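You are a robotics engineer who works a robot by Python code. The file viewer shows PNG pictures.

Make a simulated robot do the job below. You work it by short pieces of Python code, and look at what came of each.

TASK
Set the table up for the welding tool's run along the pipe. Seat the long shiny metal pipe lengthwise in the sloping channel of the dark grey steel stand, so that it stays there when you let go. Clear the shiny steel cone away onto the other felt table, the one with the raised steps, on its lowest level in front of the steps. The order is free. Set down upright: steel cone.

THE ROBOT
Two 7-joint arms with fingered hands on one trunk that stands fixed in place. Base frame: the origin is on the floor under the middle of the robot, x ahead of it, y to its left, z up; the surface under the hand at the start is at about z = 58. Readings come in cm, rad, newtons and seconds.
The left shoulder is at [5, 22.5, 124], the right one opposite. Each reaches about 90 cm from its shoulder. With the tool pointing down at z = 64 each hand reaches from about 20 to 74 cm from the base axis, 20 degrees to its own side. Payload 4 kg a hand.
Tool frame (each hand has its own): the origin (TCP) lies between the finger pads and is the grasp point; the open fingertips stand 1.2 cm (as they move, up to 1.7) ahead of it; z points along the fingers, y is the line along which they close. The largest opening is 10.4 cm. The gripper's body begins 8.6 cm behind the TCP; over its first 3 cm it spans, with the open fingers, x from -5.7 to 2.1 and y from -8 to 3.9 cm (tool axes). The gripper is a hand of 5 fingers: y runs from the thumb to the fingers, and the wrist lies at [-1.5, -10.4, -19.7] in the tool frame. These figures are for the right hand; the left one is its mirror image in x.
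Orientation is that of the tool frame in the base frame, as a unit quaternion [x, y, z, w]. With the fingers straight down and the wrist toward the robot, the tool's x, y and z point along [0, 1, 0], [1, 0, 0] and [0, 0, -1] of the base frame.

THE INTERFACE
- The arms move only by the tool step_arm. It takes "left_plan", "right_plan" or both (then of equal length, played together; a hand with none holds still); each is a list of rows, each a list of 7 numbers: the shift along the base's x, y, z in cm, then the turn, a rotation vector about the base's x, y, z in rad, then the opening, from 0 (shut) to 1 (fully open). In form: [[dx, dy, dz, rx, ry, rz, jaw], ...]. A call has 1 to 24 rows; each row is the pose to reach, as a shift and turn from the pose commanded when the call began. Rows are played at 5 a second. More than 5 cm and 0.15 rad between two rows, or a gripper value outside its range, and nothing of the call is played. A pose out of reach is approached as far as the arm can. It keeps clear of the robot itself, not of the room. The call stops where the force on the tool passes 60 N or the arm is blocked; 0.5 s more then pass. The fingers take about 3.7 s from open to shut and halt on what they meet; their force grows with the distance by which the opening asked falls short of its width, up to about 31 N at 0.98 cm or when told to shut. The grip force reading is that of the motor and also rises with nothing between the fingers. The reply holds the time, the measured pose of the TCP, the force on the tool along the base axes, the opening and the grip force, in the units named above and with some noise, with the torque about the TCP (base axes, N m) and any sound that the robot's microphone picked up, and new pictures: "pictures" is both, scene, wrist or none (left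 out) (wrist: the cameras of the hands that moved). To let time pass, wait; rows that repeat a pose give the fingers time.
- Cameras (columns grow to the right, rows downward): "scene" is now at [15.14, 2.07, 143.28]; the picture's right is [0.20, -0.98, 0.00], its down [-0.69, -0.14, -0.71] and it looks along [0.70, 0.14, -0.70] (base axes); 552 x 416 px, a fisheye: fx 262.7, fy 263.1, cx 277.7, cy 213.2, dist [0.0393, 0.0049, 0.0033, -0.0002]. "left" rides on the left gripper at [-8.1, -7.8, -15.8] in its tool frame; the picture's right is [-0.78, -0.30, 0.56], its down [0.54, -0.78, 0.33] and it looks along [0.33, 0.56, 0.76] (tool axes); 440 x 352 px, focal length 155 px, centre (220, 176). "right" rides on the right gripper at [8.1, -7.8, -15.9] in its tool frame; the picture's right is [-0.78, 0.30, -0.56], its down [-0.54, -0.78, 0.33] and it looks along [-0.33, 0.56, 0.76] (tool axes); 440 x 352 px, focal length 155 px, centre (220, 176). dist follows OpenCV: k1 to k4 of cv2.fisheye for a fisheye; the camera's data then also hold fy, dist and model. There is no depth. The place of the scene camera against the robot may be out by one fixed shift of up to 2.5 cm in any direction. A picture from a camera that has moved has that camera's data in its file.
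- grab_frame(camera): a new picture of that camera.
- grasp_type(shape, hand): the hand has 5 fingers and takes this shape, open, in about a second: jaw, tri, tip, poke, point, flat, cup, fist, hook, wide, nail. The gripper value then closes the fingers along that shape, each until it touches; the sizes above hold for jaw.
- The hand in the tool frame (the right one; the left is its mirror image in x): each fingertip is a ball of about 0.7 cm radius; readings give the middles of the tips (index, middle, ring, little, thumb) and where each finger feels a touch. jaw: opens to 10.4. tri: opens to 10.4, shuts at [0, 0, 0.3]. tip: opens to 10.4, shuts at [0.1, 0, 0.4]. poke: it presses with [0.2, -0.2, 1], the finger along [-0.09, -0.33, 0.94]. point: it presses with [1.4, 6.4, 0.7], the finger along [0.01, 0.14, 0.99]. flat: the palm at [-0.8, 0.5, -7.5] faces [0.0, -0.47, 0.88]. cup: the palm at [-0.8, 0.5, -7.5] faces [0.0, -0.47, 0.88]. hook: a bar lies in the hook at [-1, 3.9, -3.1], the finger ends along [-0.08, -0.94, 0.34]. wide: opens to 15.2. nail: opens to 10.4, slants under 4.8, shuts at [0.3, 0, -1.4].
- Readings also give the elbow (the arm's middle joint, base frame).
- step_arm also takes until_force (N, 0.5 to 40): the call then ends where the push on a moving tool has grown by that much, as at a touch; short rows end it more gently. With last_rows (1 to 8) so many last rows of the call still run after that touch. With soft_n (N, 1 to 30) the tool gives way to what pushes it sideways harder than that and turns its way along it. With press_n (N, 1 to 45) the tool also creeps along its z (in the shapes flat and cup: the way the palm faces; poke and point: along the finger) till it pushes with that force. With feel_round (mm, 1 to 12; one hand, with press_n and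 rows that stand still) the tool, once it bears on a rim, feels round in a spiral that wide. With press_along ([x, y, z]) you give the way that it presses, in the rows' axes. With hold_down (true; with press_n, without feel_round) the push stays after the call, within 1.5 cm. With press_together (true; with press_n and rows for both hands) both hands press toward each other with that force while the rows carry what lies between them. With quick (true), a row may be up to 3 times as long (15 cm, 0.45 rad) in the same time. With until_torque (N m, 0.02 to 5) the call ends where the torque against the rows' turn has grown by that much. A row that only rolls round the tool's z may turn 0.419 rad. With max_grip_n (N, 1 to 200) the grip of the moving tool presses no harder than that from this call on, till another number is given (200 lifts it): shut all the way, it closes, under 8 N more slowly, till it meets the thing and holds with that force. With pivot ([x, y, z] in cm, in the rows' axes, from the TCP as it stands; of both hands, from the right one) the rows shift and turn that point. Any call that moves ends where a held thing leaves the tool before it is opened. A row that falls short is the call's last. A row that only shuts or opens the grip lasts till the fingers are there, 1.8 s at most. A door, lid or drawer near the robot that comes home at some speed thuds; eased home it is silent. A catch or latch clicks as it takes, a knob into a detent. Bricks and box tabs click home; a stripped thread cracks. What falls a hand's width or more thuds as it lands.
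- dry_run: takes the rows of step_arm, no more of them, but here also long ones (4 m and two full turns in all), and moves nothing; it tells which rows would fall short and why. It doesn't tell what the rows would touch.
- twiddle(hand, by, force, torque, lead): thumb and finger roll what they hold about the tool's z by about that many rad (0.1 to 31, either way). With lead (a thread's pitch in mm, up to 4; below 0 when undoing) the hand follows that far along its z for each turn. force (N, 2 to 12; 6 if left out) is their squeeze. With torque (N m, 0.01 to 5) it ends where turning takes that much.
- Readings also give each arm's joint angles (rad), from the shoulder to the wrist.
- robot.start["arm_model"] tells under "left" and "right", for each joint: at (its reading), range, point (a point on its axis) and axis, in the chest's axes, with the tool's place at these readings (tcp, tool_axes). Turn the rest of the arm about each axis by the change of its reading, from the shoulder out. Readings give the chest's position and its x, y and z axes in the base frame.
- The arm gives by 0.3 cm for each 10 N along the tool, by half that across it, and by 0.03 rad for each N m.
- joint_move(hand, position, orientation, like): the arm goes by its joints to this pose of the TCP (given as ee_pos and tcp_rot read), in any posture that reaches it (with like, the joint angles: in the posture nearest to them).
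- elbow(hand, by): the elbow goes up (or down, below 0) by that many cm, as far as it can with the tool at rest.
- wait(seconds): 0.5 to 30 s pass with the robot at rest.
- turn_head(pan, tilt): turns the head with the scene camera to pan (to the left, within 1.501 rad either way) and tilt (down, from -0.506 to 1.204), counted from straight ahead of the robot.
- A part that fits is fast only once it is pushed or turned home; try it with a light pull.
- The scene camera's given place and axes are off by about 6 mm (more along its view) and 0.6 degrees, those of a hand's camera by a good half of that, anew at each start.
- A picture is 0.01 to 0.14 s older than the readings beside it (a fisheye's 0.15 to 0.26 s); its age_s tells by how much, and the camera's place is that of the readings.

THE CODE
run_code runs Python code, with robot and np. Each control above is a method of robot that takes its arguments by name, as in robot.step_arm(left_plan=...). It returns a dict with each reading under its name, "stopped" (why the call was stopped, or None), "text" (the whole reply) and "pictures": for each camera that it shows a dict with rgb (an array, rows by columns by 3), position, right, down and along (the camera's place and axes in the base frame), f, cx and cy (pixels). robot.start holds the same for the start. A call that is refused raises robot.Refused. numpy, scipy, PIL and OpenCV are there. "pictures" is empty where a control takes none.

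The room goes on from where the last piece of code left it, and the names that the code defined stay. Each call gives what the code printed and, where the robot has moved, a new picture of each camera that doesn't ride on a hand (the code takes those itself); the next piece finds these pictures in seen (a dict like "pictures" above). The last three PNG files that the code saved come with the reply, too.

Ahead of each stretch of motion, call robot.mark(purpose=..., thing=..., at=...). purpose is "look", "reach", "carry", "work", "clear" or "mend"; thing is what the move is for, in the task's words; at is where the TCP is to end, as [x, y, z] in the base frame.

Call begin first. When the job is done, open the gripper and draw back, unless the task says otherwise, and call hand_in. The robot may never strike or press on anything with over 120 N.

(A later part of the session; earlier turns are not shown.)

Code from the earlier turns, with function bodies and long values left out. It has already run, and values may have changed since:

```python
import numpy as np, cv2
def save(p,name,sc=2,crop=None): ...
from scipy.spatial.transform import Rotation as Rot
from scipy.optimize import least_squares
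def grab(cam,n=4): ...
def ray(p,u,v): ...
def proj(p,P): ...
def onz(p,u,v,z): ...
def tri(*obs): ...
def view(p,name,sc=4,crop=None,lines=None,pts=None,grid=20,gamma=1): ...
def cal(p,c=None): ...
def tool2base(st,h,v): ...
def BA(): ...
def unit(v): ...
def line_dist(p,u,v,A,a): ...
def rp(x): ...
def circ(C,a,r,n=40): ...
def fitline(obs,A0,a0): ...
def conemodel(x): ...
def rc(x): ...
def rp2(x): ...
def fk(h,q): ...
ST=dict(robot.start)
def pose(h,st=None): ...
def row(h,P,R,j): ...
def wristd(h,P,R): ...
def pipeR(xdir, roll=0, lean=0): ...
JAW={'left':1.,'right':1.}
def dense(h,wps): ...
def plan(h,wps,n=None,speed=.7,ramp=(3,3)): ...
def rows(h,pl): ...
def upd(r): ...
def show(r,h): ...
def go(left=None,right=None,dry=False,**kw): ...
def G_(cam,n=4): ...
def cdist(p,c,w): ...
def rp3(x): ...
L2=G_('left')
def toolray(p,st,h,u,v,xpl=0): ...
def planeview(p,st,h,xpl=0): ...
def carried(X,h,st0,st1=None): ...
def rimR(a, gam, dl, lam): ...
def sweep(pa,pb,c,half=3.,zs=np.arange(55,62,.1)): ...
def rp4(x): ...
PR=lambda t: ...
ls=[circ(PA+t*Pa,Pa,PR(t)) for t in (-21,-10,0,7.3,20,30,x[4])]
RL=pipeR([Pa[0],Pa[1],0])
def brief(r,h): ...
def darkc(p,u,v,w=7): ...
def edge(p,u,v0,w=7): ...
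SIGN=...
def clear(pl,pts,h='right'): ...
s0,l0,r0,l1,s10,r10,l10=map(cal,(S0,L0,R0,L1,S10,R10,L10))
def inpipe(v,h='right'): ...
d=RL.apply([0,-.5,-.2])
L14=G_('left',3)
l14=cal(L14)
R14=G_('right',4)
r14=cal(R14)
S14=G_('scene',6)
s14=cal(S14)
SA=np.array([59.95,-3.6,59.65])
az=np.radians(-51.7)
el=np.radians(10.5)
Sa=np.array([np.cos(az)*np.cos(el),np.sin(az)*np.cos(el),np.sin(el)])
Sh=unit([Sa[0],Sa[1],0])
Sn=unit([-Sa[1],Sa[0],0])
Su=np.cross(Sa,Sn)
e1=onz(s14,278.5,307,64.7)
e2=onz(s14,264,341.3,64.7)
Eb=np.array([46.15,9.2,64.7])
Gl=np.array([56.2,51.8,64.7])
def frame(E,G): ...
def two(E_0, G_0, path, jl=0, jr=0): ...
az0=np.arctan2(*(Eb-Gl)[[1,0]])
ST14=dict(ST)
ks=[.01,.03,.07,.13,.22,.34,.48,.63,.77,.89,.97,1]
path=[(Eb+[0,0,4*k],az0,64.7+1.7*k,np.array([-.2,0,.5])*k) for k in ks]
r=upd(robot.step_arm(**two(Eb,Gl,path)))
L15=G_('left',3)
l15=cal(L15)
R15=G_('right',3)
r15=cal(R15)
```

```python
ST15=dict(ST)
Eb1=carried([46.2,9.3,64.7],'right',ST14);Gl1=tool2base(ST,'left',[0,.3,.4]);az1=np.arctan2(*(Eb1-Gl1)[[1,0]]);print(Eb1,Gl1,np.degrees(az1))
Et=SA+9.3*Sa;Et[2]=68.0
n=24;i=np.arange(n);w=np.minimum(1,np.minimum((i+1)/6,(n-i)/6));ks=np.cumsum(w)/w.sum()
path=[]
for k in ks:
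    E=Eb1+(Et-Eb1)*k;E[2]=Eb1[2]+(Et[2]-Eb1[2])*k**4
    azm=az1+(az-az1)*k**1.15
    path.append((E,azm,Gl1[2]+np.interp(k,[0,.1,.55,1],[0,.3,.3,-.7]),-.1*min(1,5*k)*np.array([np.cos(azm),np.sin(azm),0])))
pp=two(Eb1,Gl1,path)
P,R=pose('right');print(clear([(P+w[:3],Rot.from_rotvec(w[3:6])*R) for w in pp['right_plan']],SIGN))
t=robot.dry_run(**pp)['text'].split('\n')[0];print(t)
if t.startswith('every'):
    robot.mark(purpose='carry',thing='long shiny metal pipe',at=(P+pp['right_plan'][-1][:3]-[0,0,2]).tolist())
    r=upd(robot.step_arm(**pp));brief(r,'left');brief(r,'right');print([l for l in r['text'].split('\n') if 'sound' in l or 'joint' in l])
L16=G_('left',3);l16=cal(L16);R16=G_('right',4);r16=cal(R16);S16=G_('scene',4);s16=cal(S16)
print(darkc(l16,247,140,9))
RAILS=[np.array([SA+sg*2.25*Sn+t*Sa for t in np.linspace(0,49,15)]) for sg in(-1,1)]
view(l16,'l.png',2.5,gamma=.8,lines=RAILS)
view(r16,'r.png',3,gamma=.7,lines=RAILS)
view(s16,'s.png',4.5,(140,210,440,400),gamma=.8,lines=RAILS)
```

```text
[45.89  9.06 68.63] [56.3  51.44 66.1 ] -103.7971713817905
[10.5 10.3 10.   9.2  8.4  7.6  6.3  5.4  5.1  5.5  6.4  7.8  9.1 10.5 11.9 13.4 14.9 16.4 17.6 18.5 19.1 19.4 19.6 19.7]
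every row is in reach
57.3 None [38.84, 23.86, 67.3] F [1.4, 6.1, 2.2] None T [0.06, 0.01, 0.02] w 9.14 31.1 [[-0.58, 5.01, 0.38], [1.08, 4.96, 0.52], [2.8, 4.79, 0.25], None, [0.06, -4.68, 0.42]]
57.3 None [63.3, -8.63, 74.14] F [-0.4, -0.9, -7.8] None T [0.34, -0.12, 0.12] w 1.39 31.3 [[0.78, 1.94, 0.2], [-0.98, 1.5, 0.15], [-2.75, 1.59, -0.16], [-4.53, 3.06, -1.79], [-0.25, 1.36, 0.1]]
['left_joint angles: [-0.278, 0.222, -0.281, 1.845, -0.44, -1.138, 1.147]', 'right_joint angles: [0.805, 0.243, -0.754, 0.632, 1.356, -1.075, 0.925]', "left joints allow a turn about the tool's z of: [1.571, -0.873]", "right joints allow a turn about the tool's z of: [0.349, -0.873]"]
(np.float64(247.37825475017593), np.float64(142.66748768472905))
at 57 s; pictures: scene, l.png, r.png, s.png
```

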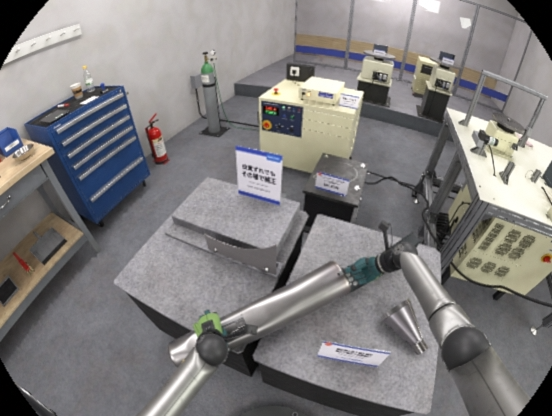

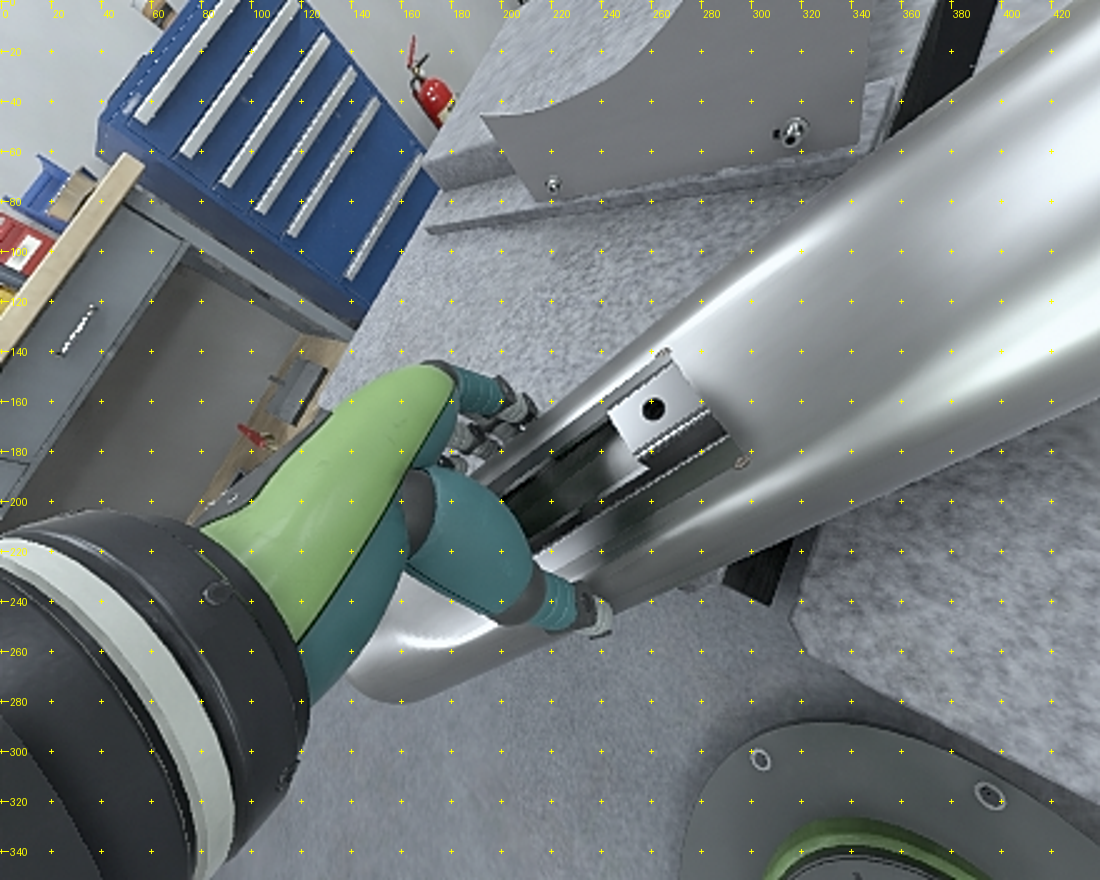

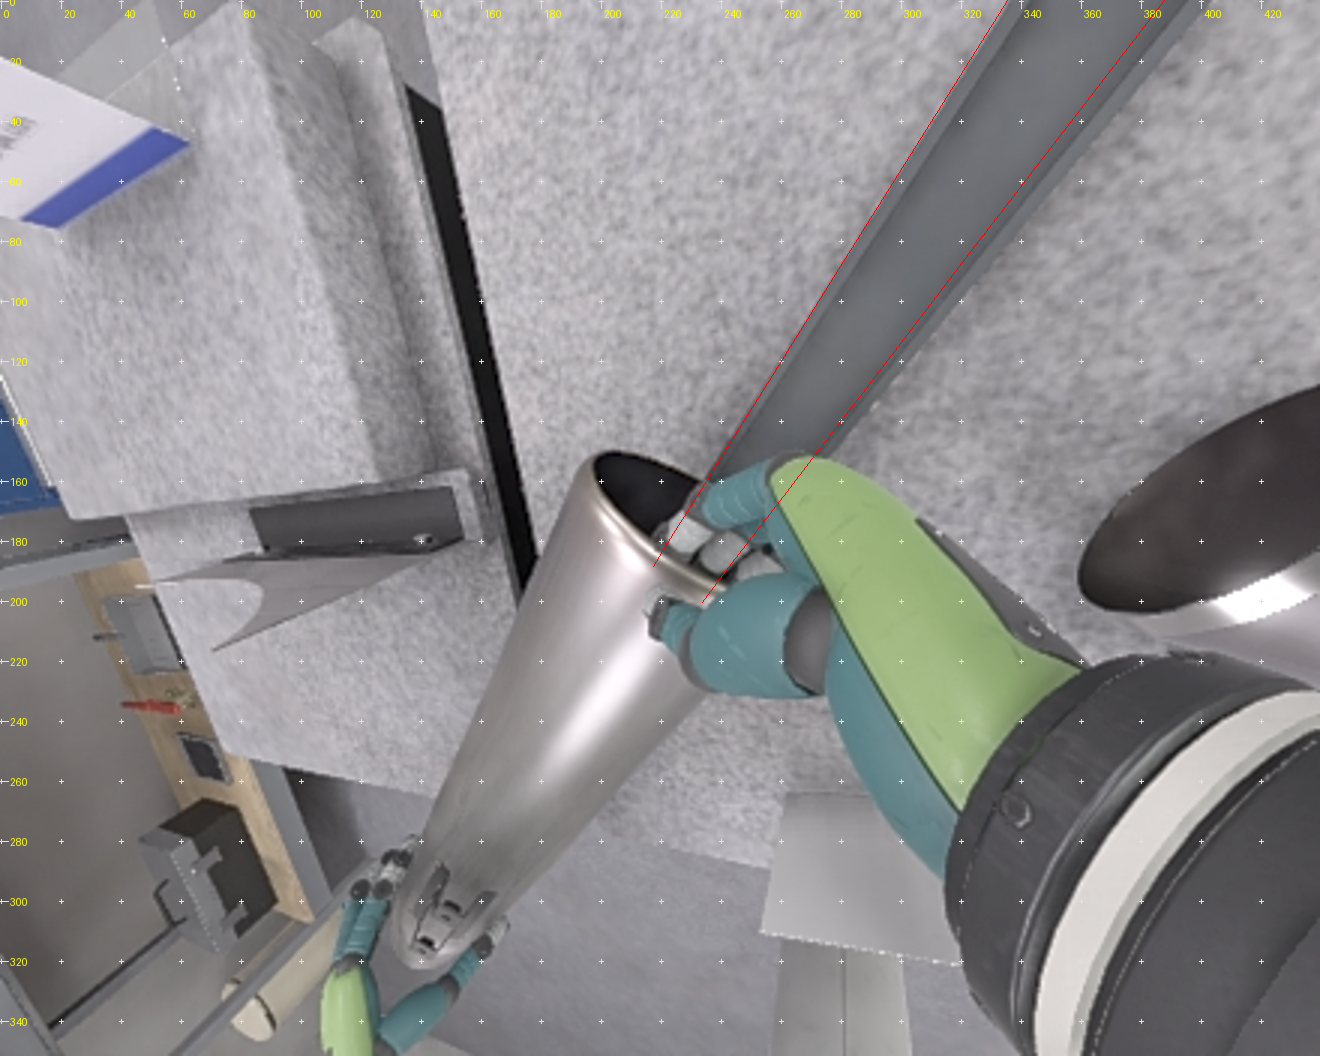

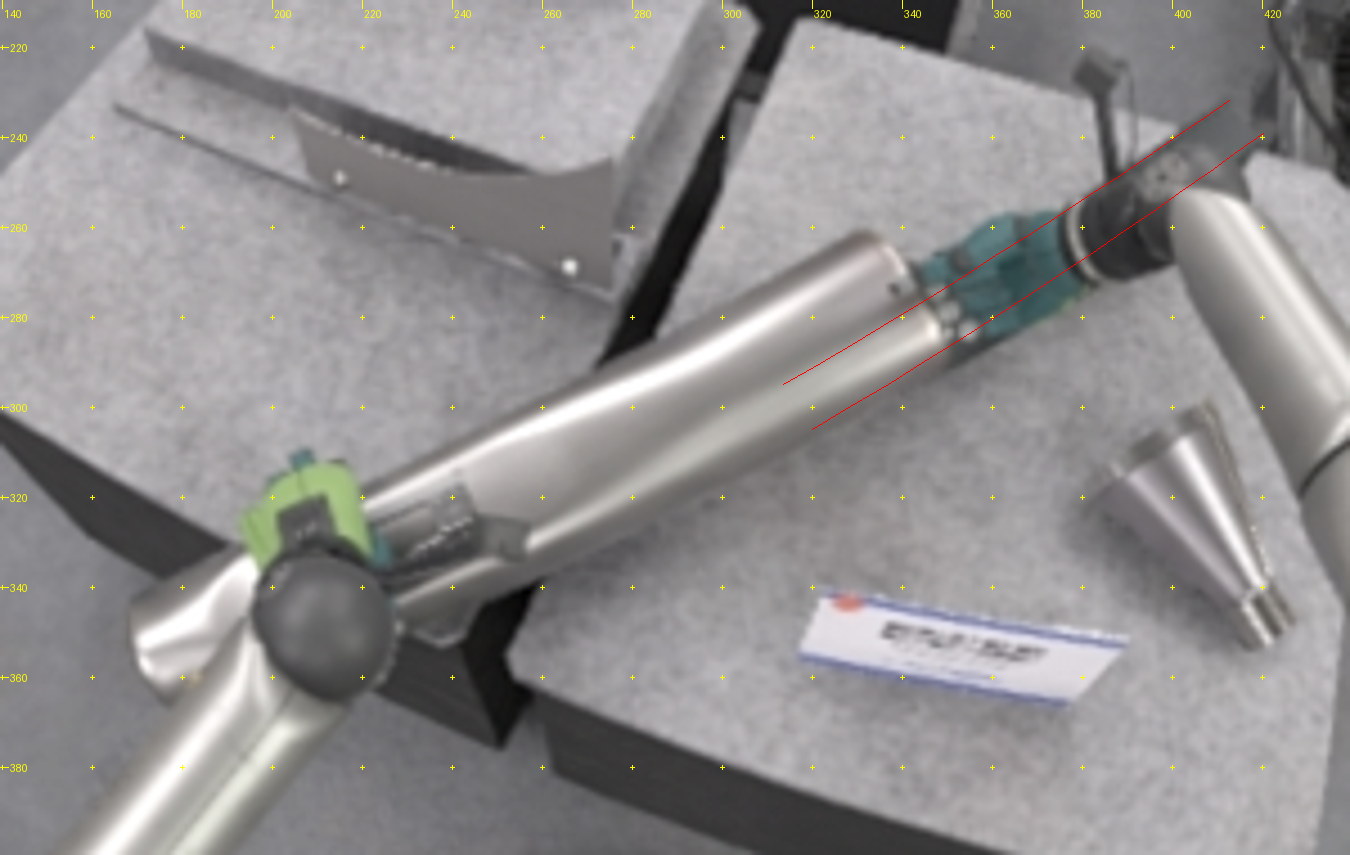

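```python
R16=G_('right',10);r16=cal(R16)
view(r16,'r.png',6,(180,0,410,210),gamma=.6,grid=10)
view(s16,'s.png',6.5,(160,250,365,375),gamma=.7,grid=10)
def sc(X): d=np.array(X)-SA;return np.array([d@Sh,d@Sn,X[2]])
for o in ([(l16,*darkc(l16,261,163,6)),(r16,150,303)],):
    X,e=tri(*o);print(sc(X),e)
print('Eb',sc(carried([46.2,9.3,64.7],'right',ST14)),'left',sc(pose('left')[0]))
for u,v in [(237.2,353),(242.6,351.5),(193,330),(251.5,355.3),(272,291)]: print(sc(onz(s16,u,v,58)))
view(r16,'r2.png',9,(105,200,245,345),gamma=.7,grid=10)
```

```text
[-28.15  -0.64  71.5 ] [[0.5, 0.5], [-0.3, 0.0]]
Eb [ 8.94  0.28 68.11] left [-34.63   0.45  67.3 ]
[-32.44  -4.7   58.  ]
[-30.64  -4.94  58.  ]
[-43.47   8.81  58.  ]
[-28.55  -7.33  58.  ]
[-12.06  11.35  58.  ]
at 57 s; pictures: r.png, s.png, r2.png
```

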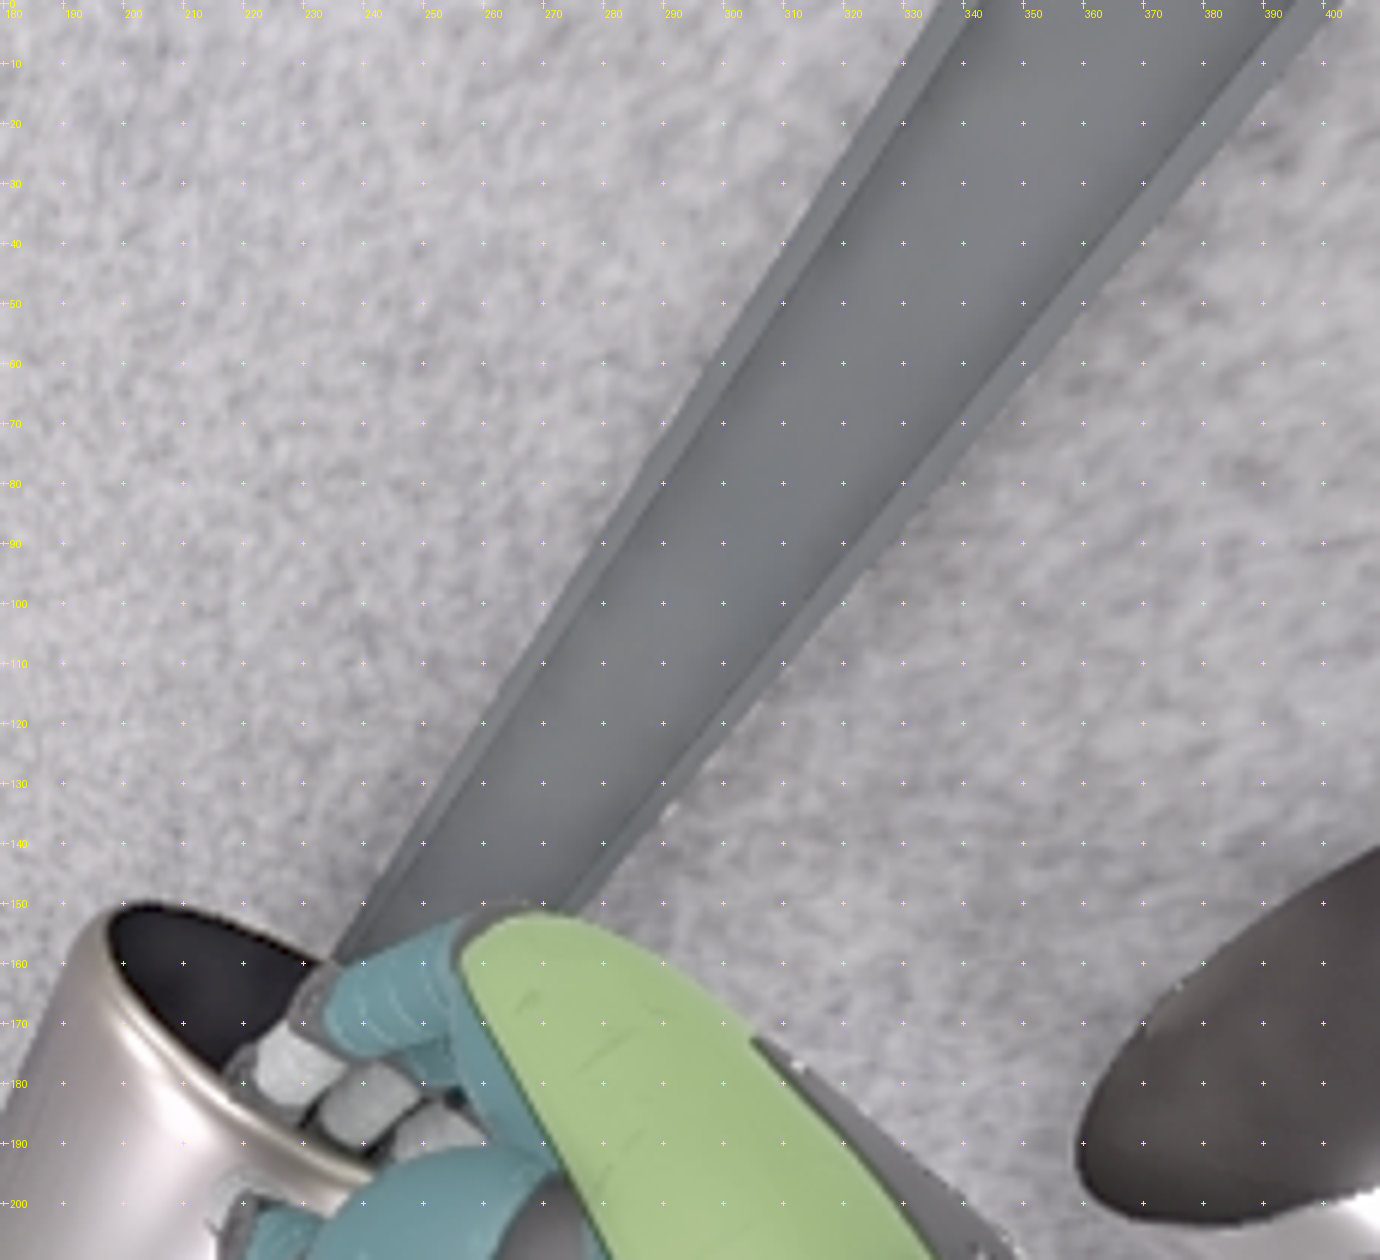

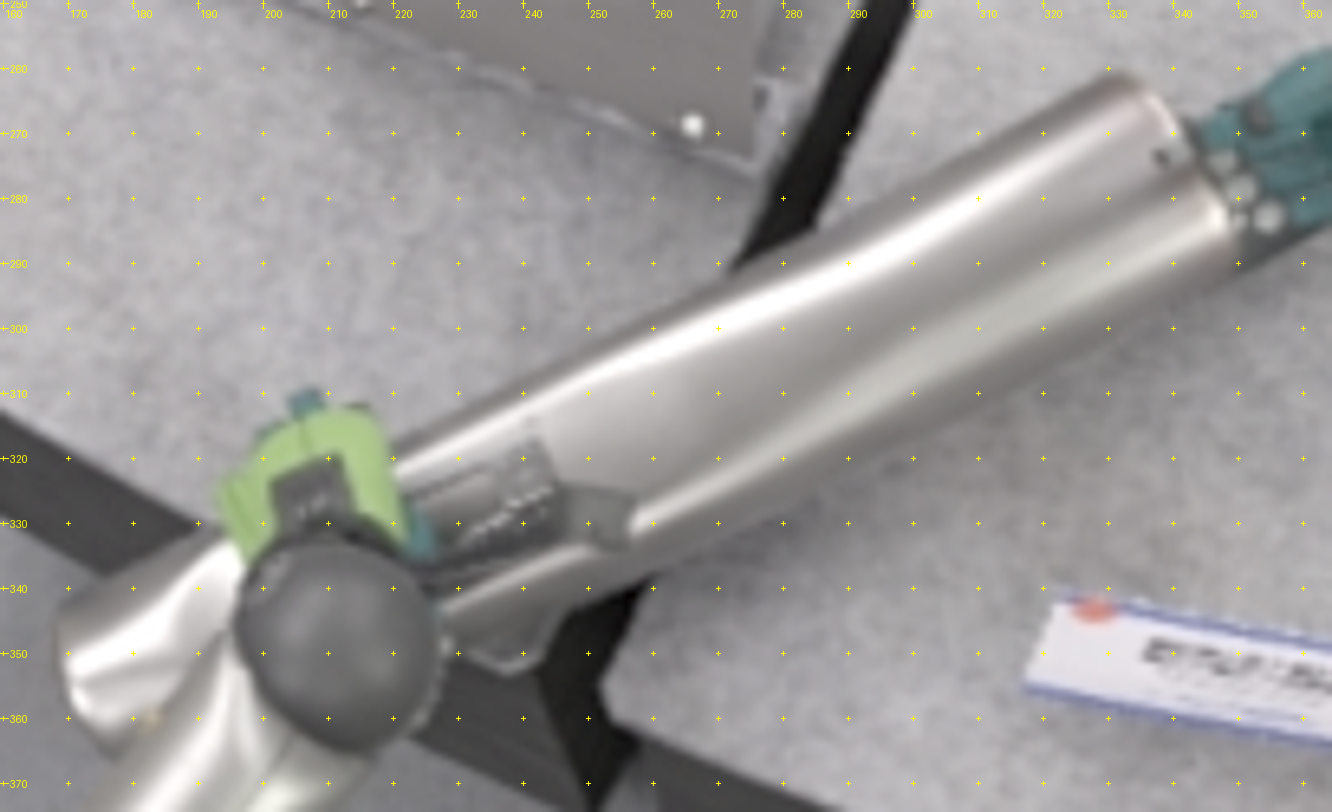

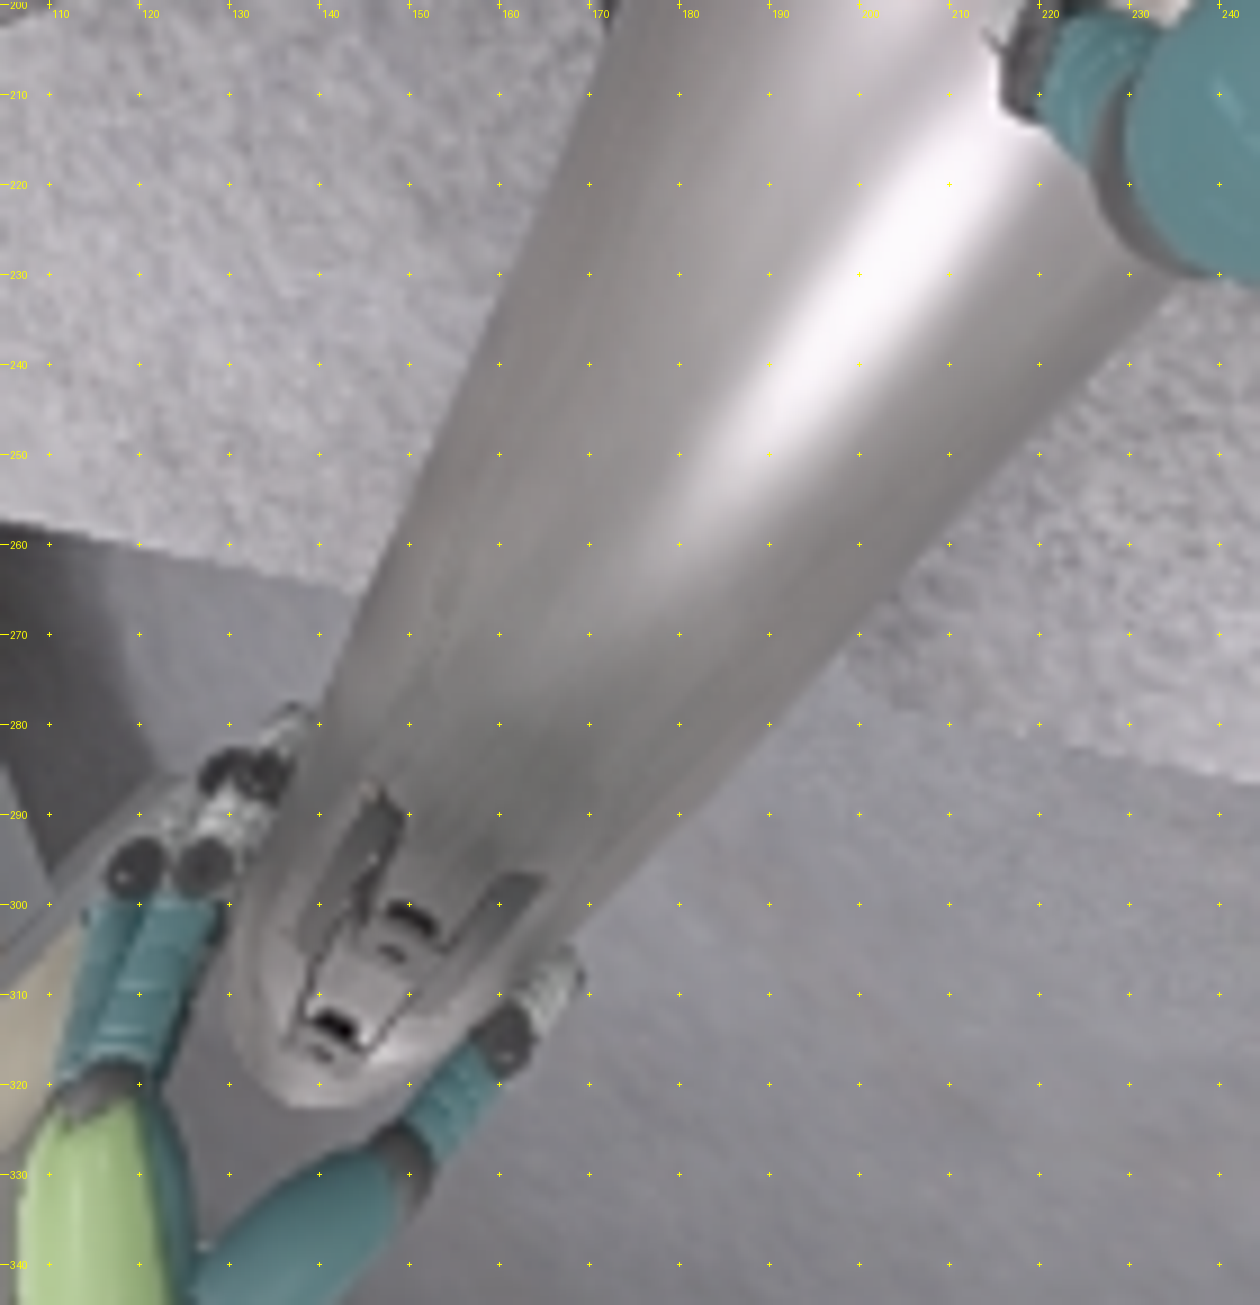

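```python
def onplane(p,u,v,A,nrm):
    d=ray(p,u,v);return p['position']+d*((A-p['position'])@nrm)/(d@nrm)
print(sc(r16['position']))
for u,v in [(336.5,0),(342.5,0),(395.5,0),(401.5,0),(286,80),(290,80),(328.5,80),(333,80),(240,150),(243.5,150),(271.5,150),(276,150)]: print((u,v),sc(onplane(r16,u,v,SA,Su)))
l2=cal(L2)
def pframe(y):
    a_=np.array([np.cos(y[3])*np.cos(y[4]),np.sin(y[3])*np.cos(y[4]),np.sin(y[4])]);n_=unit([-a_[1],a_[0],0]);u_=np.cross(a_,n_)
    return y[:3],a_,n_*np.cos(y[5])+u_*np.sin(y[5]),u_*np.cos(y[5])-n_*np.sin(y[5])
def semi(sh,s): return np.interp(s,[0,30,sh[6]],sh[0:3]),np.interp(s,[0,30,sh[6]],sh[3:6])
def ell(y,sh,s,k=0,n=120):
    E,a_,n_,u_=pframe(y);A_,B_=semi(sh,s);t=np.linspace(0,2*np.pi,n);return E-s*a_+np.outer(np.cos(t),n_)*(A_-k)+np.outer(np.sin(t),u_)*(B_-k)
def pres(y,sh,sil,end=(),mouth=(),holes=()):
    E,a_,n_,u_=pframe(y);r=[]
    for p,u,v in sil:
        d,t=line_dist(p,u,v,E,a_);m=unit(np.cross(ray(p,u,v),a_));A_,B_=semi(sh,-t);r.append(abs(d)-np.hypot(A_*(m@n_),B_*(m@u_)))
    for pts,c in((end,ell(y,sh,sh[6])),(mouth,ell(y,sh,0,sh[7]))):
        for p,u,v in pts: r.append(cdist(p,c,(u,v))*np.linalg.norm(c.mean(0)-p['position'])/p['f']*.8)
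    for p,u,v,i in holes:
        X=E-(sh[8]+9.25*i)*a_+sh[9]*u_;r+=list((proj(p,X)[0]-[u,v])*np.linalg.norm(X-p['position'])/p['f']*1.5)
    return r
def rc_(o): return [({id(k):v for k,v in ()}.get(id(p),p),u,v) for p,u,v in o]
silA=[(l0,u,v) for u,v in[(244,239.7),(279.5,234.6),(332.8,227.5),(359.5,224.6),(181,247.3),(175,275),(200,277.8),(239.5,281),(299.5,285.3),(359.5,290.2),(390.6,292.6)]]+[(s0,u,v) for u,v in[(240.3,291),(268,301.5),(277.2,305.3),(251,334.9),(261.8,340)]]+[(l1,u,v) for u,v in[(170,287),(210,271),(240,259.5),(300,235.5),(430,186),(280,168.5),(345,127),(400,93.5)]]+[(l2,u,v) for u,v in [(245,120),(300,76.5),(397,1),(240,250),(310,219),(430,170),(130,296),(190,271)]]
endA=[(l0,166.2,263),(l0,168,270),(l0,171.5,274),(l0,168,255),(l0,172,250.5),(l1,134.5,273),(l1,137,283),(l1,143,289.5),(l1,150,292)]
holA=[(s0,177.7,268.6,0),(l0,217.3,261.7,0),(l1,209,228.3,0),(s0,158.8,258,1),(l0,192.2,262.2,1),(l1,170.7,249,1)]
silB=[(s16,u,v) for u,v in[(329,261.3),(300,277.5),(273,291.5),(222,319),(177,338.3),(349,291),(320,307.5),(260,338.3),(178,366)]]+[(r16,u,v) for u,v in[(192.5,156),(172.5,201),(144,266),(234,232),(200,270.5),(170,300.5)]]+[(l16,u,v) for u,v in[(355,54),(390,30),(438,159.5),(327,209),(250,243),(180,274)]]
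mouB=[(r16,u,v) for u,v in[(197.3,155),(203,149.5),(215,152),(230,159),(200,163),(207,171.5),(215,178),(228,187),(240,192.5)]]
holB=[(l16,*darkc(l16,261,163,6),0),(r16,148,305.3,0),(r16,140,316.6,1)]
endB=[(l16,141,272),(l16,150,279.5),(l16,160,281),(s16,168,347),(s16,170,342.5)]
def rall(x):
    sh=x[12:];yA=x[:6]
    return np.array(pres(yA,sh,silA,endA,(),holA)+pres(x[6:12],sh,silB,endB,mouB,holB)+[2*(min(ell(yA,sh,s)[:,2].min() for s in(7,30))-58.05)])
s=least_squares(rall,[46.5,8.9,63,az0,0,0,65.7,-10.5,68,az,.1,0,6.2,5.6,5,4.9,5.5,5,61,.7,36.6,7.1],loss='soft_l1',f_scale=.2)
x=s.x;SH=x[12:];yA=x[:6];yB=x[6:12];print(yA[:3],np.degrees(yA[3:]),sc(yB[:3]),np.degrees(yB[3:]),SH);print(s.fun)
for s_ in(1,7,30,45,55,61): print(s_,ell(yA,SH,s_)[:,2].min().round(2),ell(yB,SH,s_)[:,2].min().round(2),sc(ell(yB,SH,s_)[:-1].mean(0)))
```

```text
[16.95 -1.16 90.2 ]
(336.5, 0) [30.89  2.1  65.38]
(342.5, 0) [31.07  1.54 65.41]
(395.5, 0) [32.47 -2.89 65.67]
(401.5, 0) [32.62 -3.35 65.7 ]
(286, 80) [22.74  2.12 63.87]
(290, 80) [22.97  1.65 63.91]
(328.5, 80) [24.92 -2.51 64.27]
(333, 80) [25.12 -2.96 64.31]
(240, 150) [10.47  2.45 61.59]
(243.5, 150) [10.85  1.9  61.66]
(271.5, 150) [13.66 -2.16 62.18]
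(276, 150) [14.07 -2.75 62.26]
[46.88  9.37 62.93] [-103.65   -1.21   -0.12] [ 8.73  0.7  68.64] [-51.54   5.86  10.01] [ 6.33  5.75  4.58  4.77  5.53  5.05 59.96  0.55 36.26  7.23]
[-0.27 -0.02  0.16  0.09  0.14 -0.06  0.04 -0.12 -0.14 -0.01  0.02 -0.49  0.01  0.03  0.04 -0.03  0.17 -0.04 -0.1  -0.22  0.05 -0.14  0.1   0.06 -0.01  0.1
  0.17  0.21  0.12  0.25  0.48  0.3   0.06  0.15  0.14  0.18  0.03  0.09  0.05  0.    0.01  0.07 -0.11  0.01  0.05 -0.2   0.05 -0.   -0.13  0.14  0.07 -0.
  0.05 -0.13 -0.23 -0.18 -0.62  0.06 -0.21 -0.08  0.22 -1.21 -0.    0.11  0.44 -0.17  0.13  0.15  0.15 -0.13 -0.03 -0.05 -0.01  0.07  0.23  0.01  0.02  0.09
  0.13  0.02  0.1   0.03  0.12  0.01  0.02  0.02  0.    0.05 -0.09 -0.35  0.04 -0.02  0.14  0.   -0.01]
1 58.16 63.72 [ 7.74  0.7  68.54]
7 58.13 62.96 [ 1.77  0.68 67.93]
30 58.04 60.07 [-21.11   0.62  65.58]
45 58.6 58.79 [-36.03   0.58  64.04]
55 58.97 57.93 [-45.98   0.55  63.02]
61 59.17 57.4 [-51.95   0.54  62.41]
at 57 s; pictures: none, as the robot has not moved
```

```python
farO=[(r0,100.5,196.8),(r0,160,191),(r0,230,184),(l0,383.5,176),(l0,399.3,142),(l0,419.3,101.7),(l0,437.5,66),(s10,314,294.3),(s10,340,278.7),(s10,380,253.3),(s10,400,239.5),(l1,392.2,48),(r10,184.7,107),(r10,159.5,55),(r16,336.5,0),(r16,286,80),(r16,240,150)]
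nearO=[(r16,401.5,0),(r16,333,80),(r16,276,150),(r10,203,98),(l0,412,182.5),(s10,320.3,305.3),(r0,100,216.5)]
def fst(x):
    a_=np.array([np.cos(x[2])*np.cos(x[3]),np.sin(x[2])*np.cos(x[3]),np.sin(x[3])]);n_=unit([-a_[1],a_[0],0]);A=SA+x[0]*Sn+[0,0,x[1]]
    return [line_dist(p,u,v,A+sg*x[4]*n_,a_)[0]*50/np.linalg.norm(p['position']-[68,-14,61]) for o,sg in((farO,1),(nearO,-1)) for p,u,v in o]
s=least_squares(fst,[0,0,az,el,2.5]);print(s.x[[0,1,4]],np.degrees(s.x[2:4]),s.fun)
SA=SA+s.x[0]*Sn+[0,0,s.x[1]];az,el=s.x[2:4]
Sa=np.array([np.cos(az)*np.cos(el),np.sin(az)*np.cos(el),np.sin(el)]);Sh=unit([Sa[0],Sa[1],0]);Sn=unit([-Sa[1],Sa[0],0]);Su=np.cross(Sa,Sn)
RAILS=[np.array([SA+sg*s.x[4]*Sn+t*Sa for t in np.linspace(0,49,15)]) for sg in(-1,1)]
off=sc(yB[:3])[1];print('offset',off)
dn=-(off-.2)
rw=[]
for i in range(1,11):
    k=min(1,i/5);dz=-.38*i
    rw.append([*map(float,dn*k*Sn+[0,0,dz]-dz*.25*Sh),*map(float,Sn*(-dz/43)),0])
t=robot.dry_run(right_plan=rw)['text'].split('\n')[0];print(t)
ST16=dict(ST)
if t.startswith('every') and abs(off)<1.3:
    r=upd(robot.step_arm(right_plan=rw,until_force=4.5));brief(r,'right');brief(r,'left')
R17=G_('right',4);r17=cal(R17)
view(r17,'r.png',3,gamma=.7,lines=RAILS+[carried(ell(yB,SH,0,.55),'right',ST16)])
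```

```text
[ 0.13 -0.29  2.52] [-53.    13.41] [ 0.04  0.01 -0.08  0.19 -0.12 -0.32 -0.42  0.07  0.03 -0.01 -0.09  0.09  0.05  0.03  0.04  0.21 -0.    0.22 -0.1   0.03 -0.16 -0.03 -0.03 -0.05]
offset 0.7679880488690565
right hand would fall short: row 8, 9, 10 (row 8: joint 4 at its end (1 is at the shoulder); short by 0.4 cm and 0.017 rad; no clear posture reaches the last pose from here; it does with the tool turned by [-0.122, -0.209, -0.471] rad about the base axes)
at 57 s; pictures: scene, r.png
```

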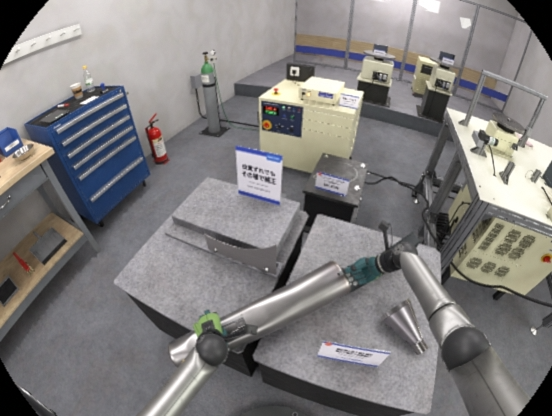

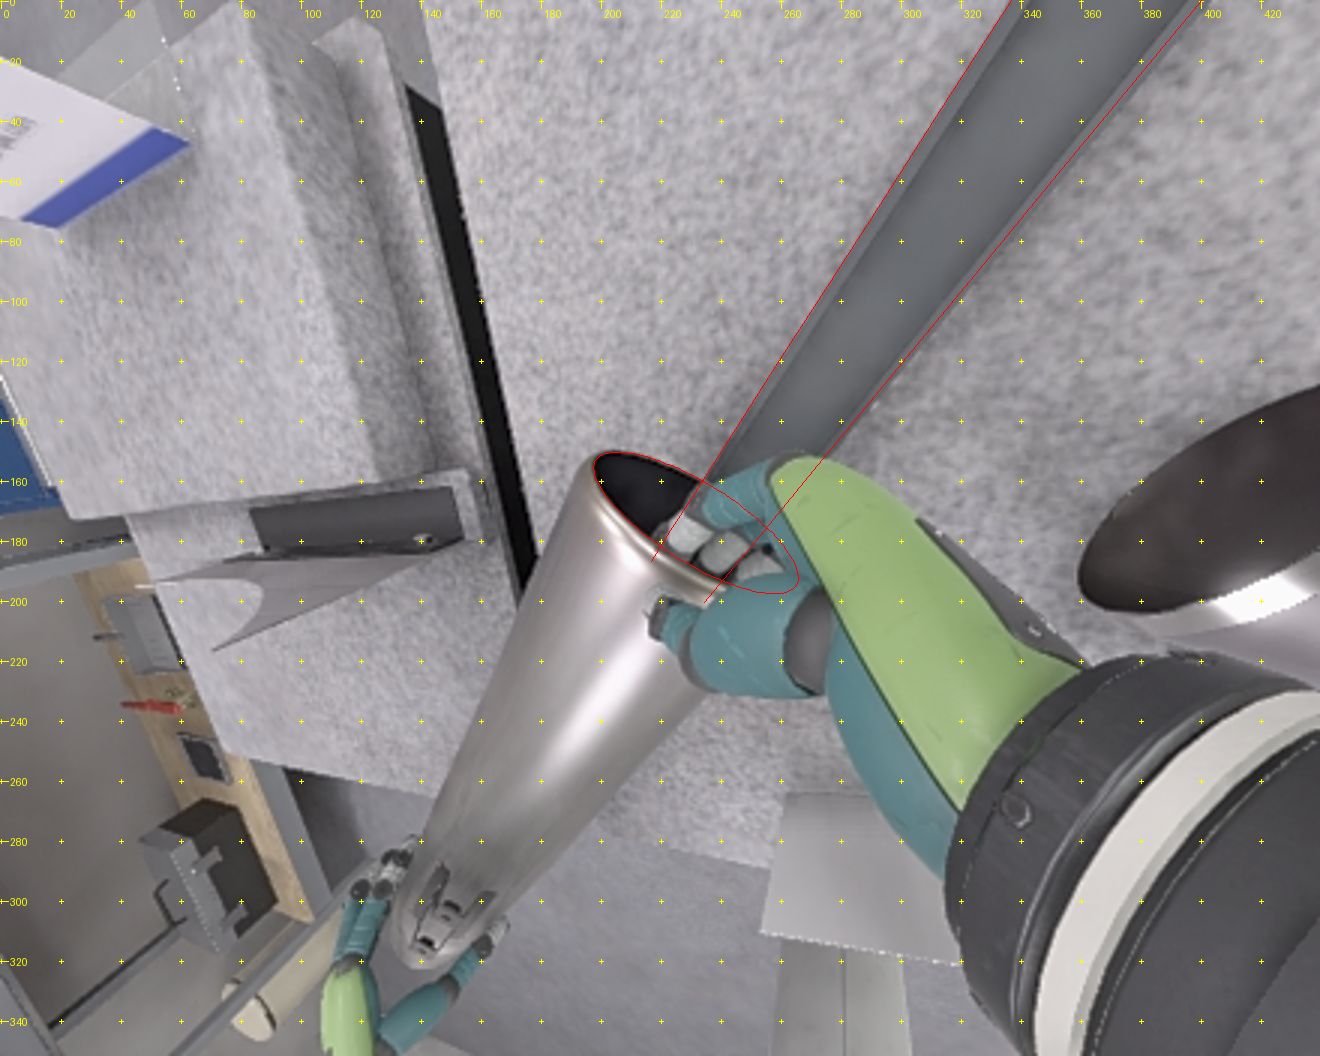

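```python
SA=np.array([60.03,-3.54,59.55]);az=np.radians(-52.6);el=np.radians(12)
Sa=np.array([np.cos(az)*np.cos(el),np.sin(az)*np.cos(el),np.sin(el)]);Sh=unit([Sa[0],Sa[1],0]);Sn=unit([-Sa[1],Sa[0],0]);Su=np.cross(Sa,Sn)
RAILS=[np.array([SA+sg*2.5*Sn+t*Sa for t in np.linspace(0,49,15)]) for sg in(-1,1)]
off=sc(yB[:3])[1];dn=-(off-.2);print(off)
rw=[]
for i in range(1,11):
    k=min(1,i/5);dz=-.36*i
    rw.append([*map(float,dn*k*Sn+[0,0,dz]-dz*.17*Sh),*map(float,Sn*(dz/90)),0])
t=robot.dry_run(right_plan=rw)['text'].split('\n')[0];print(t)
if t.startswith('every'):
    r=upd(robot.step_arm(right_plan=rw,until_force=4.5));brief(r,'right');brief(r,'left');print(r['right_joint angles'])
R17=G_('right',4);r17=cal(R17);S17=G_('scene',4);s17=cal(S17)
view(r17,'r.png',3,gamma=.7,lines=RAILS+[carried(ell(yB,SH,0,.55),'right',ST16)])
print(sc(carried(yB[:3],'right',ST16)))
```

```text
0.741050785902772
every row is in reach
59.1 stopped in row 7 (right hand): the force on the tool changed by as much as was asked; the commanded pose now lies on the row's line, as far along as the tool got [62.94, -9.28, 72.45] F [0.4, -0.2, -5.8] None T [0.09, 0.08, 0.08] w 1.39 30.8 [[0.78, 2.03, 0.16], [-0.9, 1.49, 0.1], [-2.71, 1.35, -0.26], [-4.63, 2.7, -1.71], [-0.13, 1.22, 0.3]]
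59.1 stopped in row 7 (right hand): the force on the tool changed by as much as was asked; the commanded pose now lies on the row's line, as far along as the tool got [39.12, 23.87, 68.25] F [0.9, 2.4, 5.0] None T [0.09, -0.12, -0.07] w 8.93 17.7 [[-0.59, 4.73, 0.72], [1.2, 4.66, 0.56], None, None, [0.1, -4.19, 0.57]]
[0.796, 0.232, -0.75, 0.588, 1.346, -1.047, 0.883]
[ 9.14  0.04 67.01]
at 59 s; pictures: scene, r.png
```

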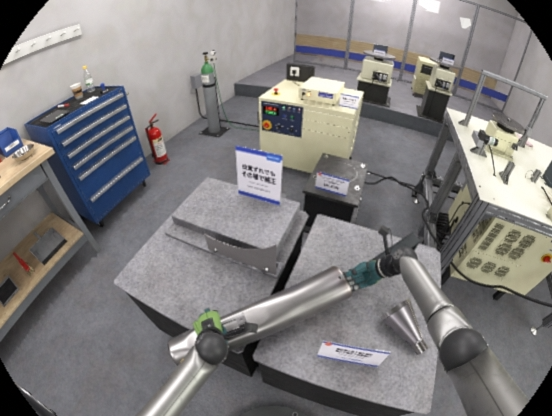

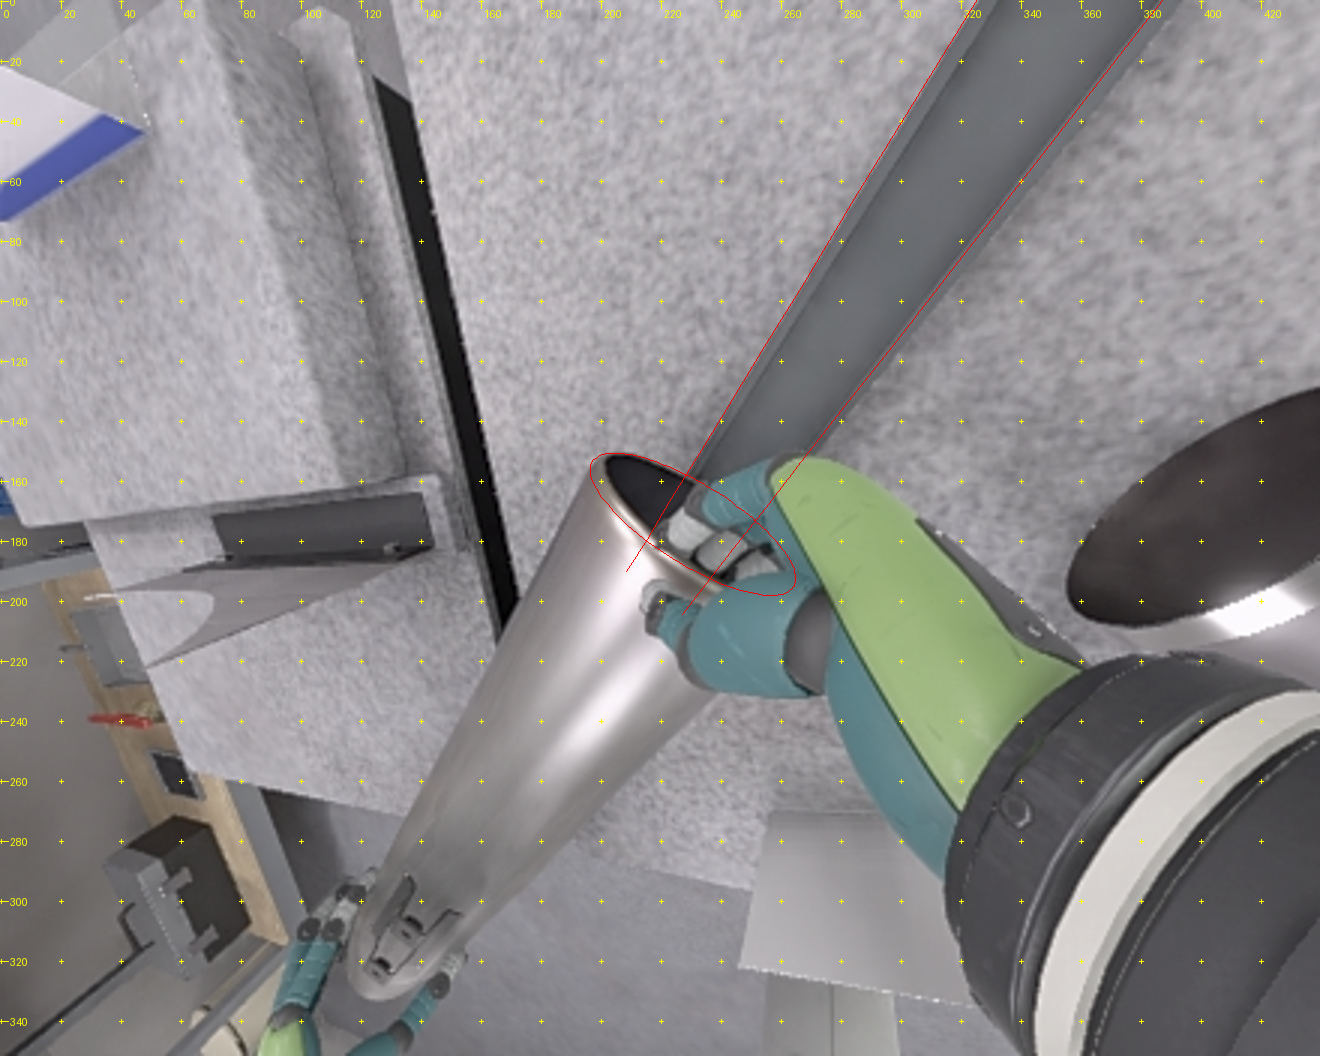

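```python
L17=G_('left',4);l17=cal(L17);R17=G_('right',8);r17=cal(R17);S17=G_('scene',8);s17=cal(S17)
view(r17,'r.png',6,(100,135,270,345),gamma=.7,grid=10)
view(s17,'s.png',6.5,(160,250,365,375),gamma=.7,grid=10)
view(l17,'l.png',4,(120,0,440,300),gamma=.8,grid=20)
```

```text
at 59 s; pictures: r.png, s.png, l.png
```

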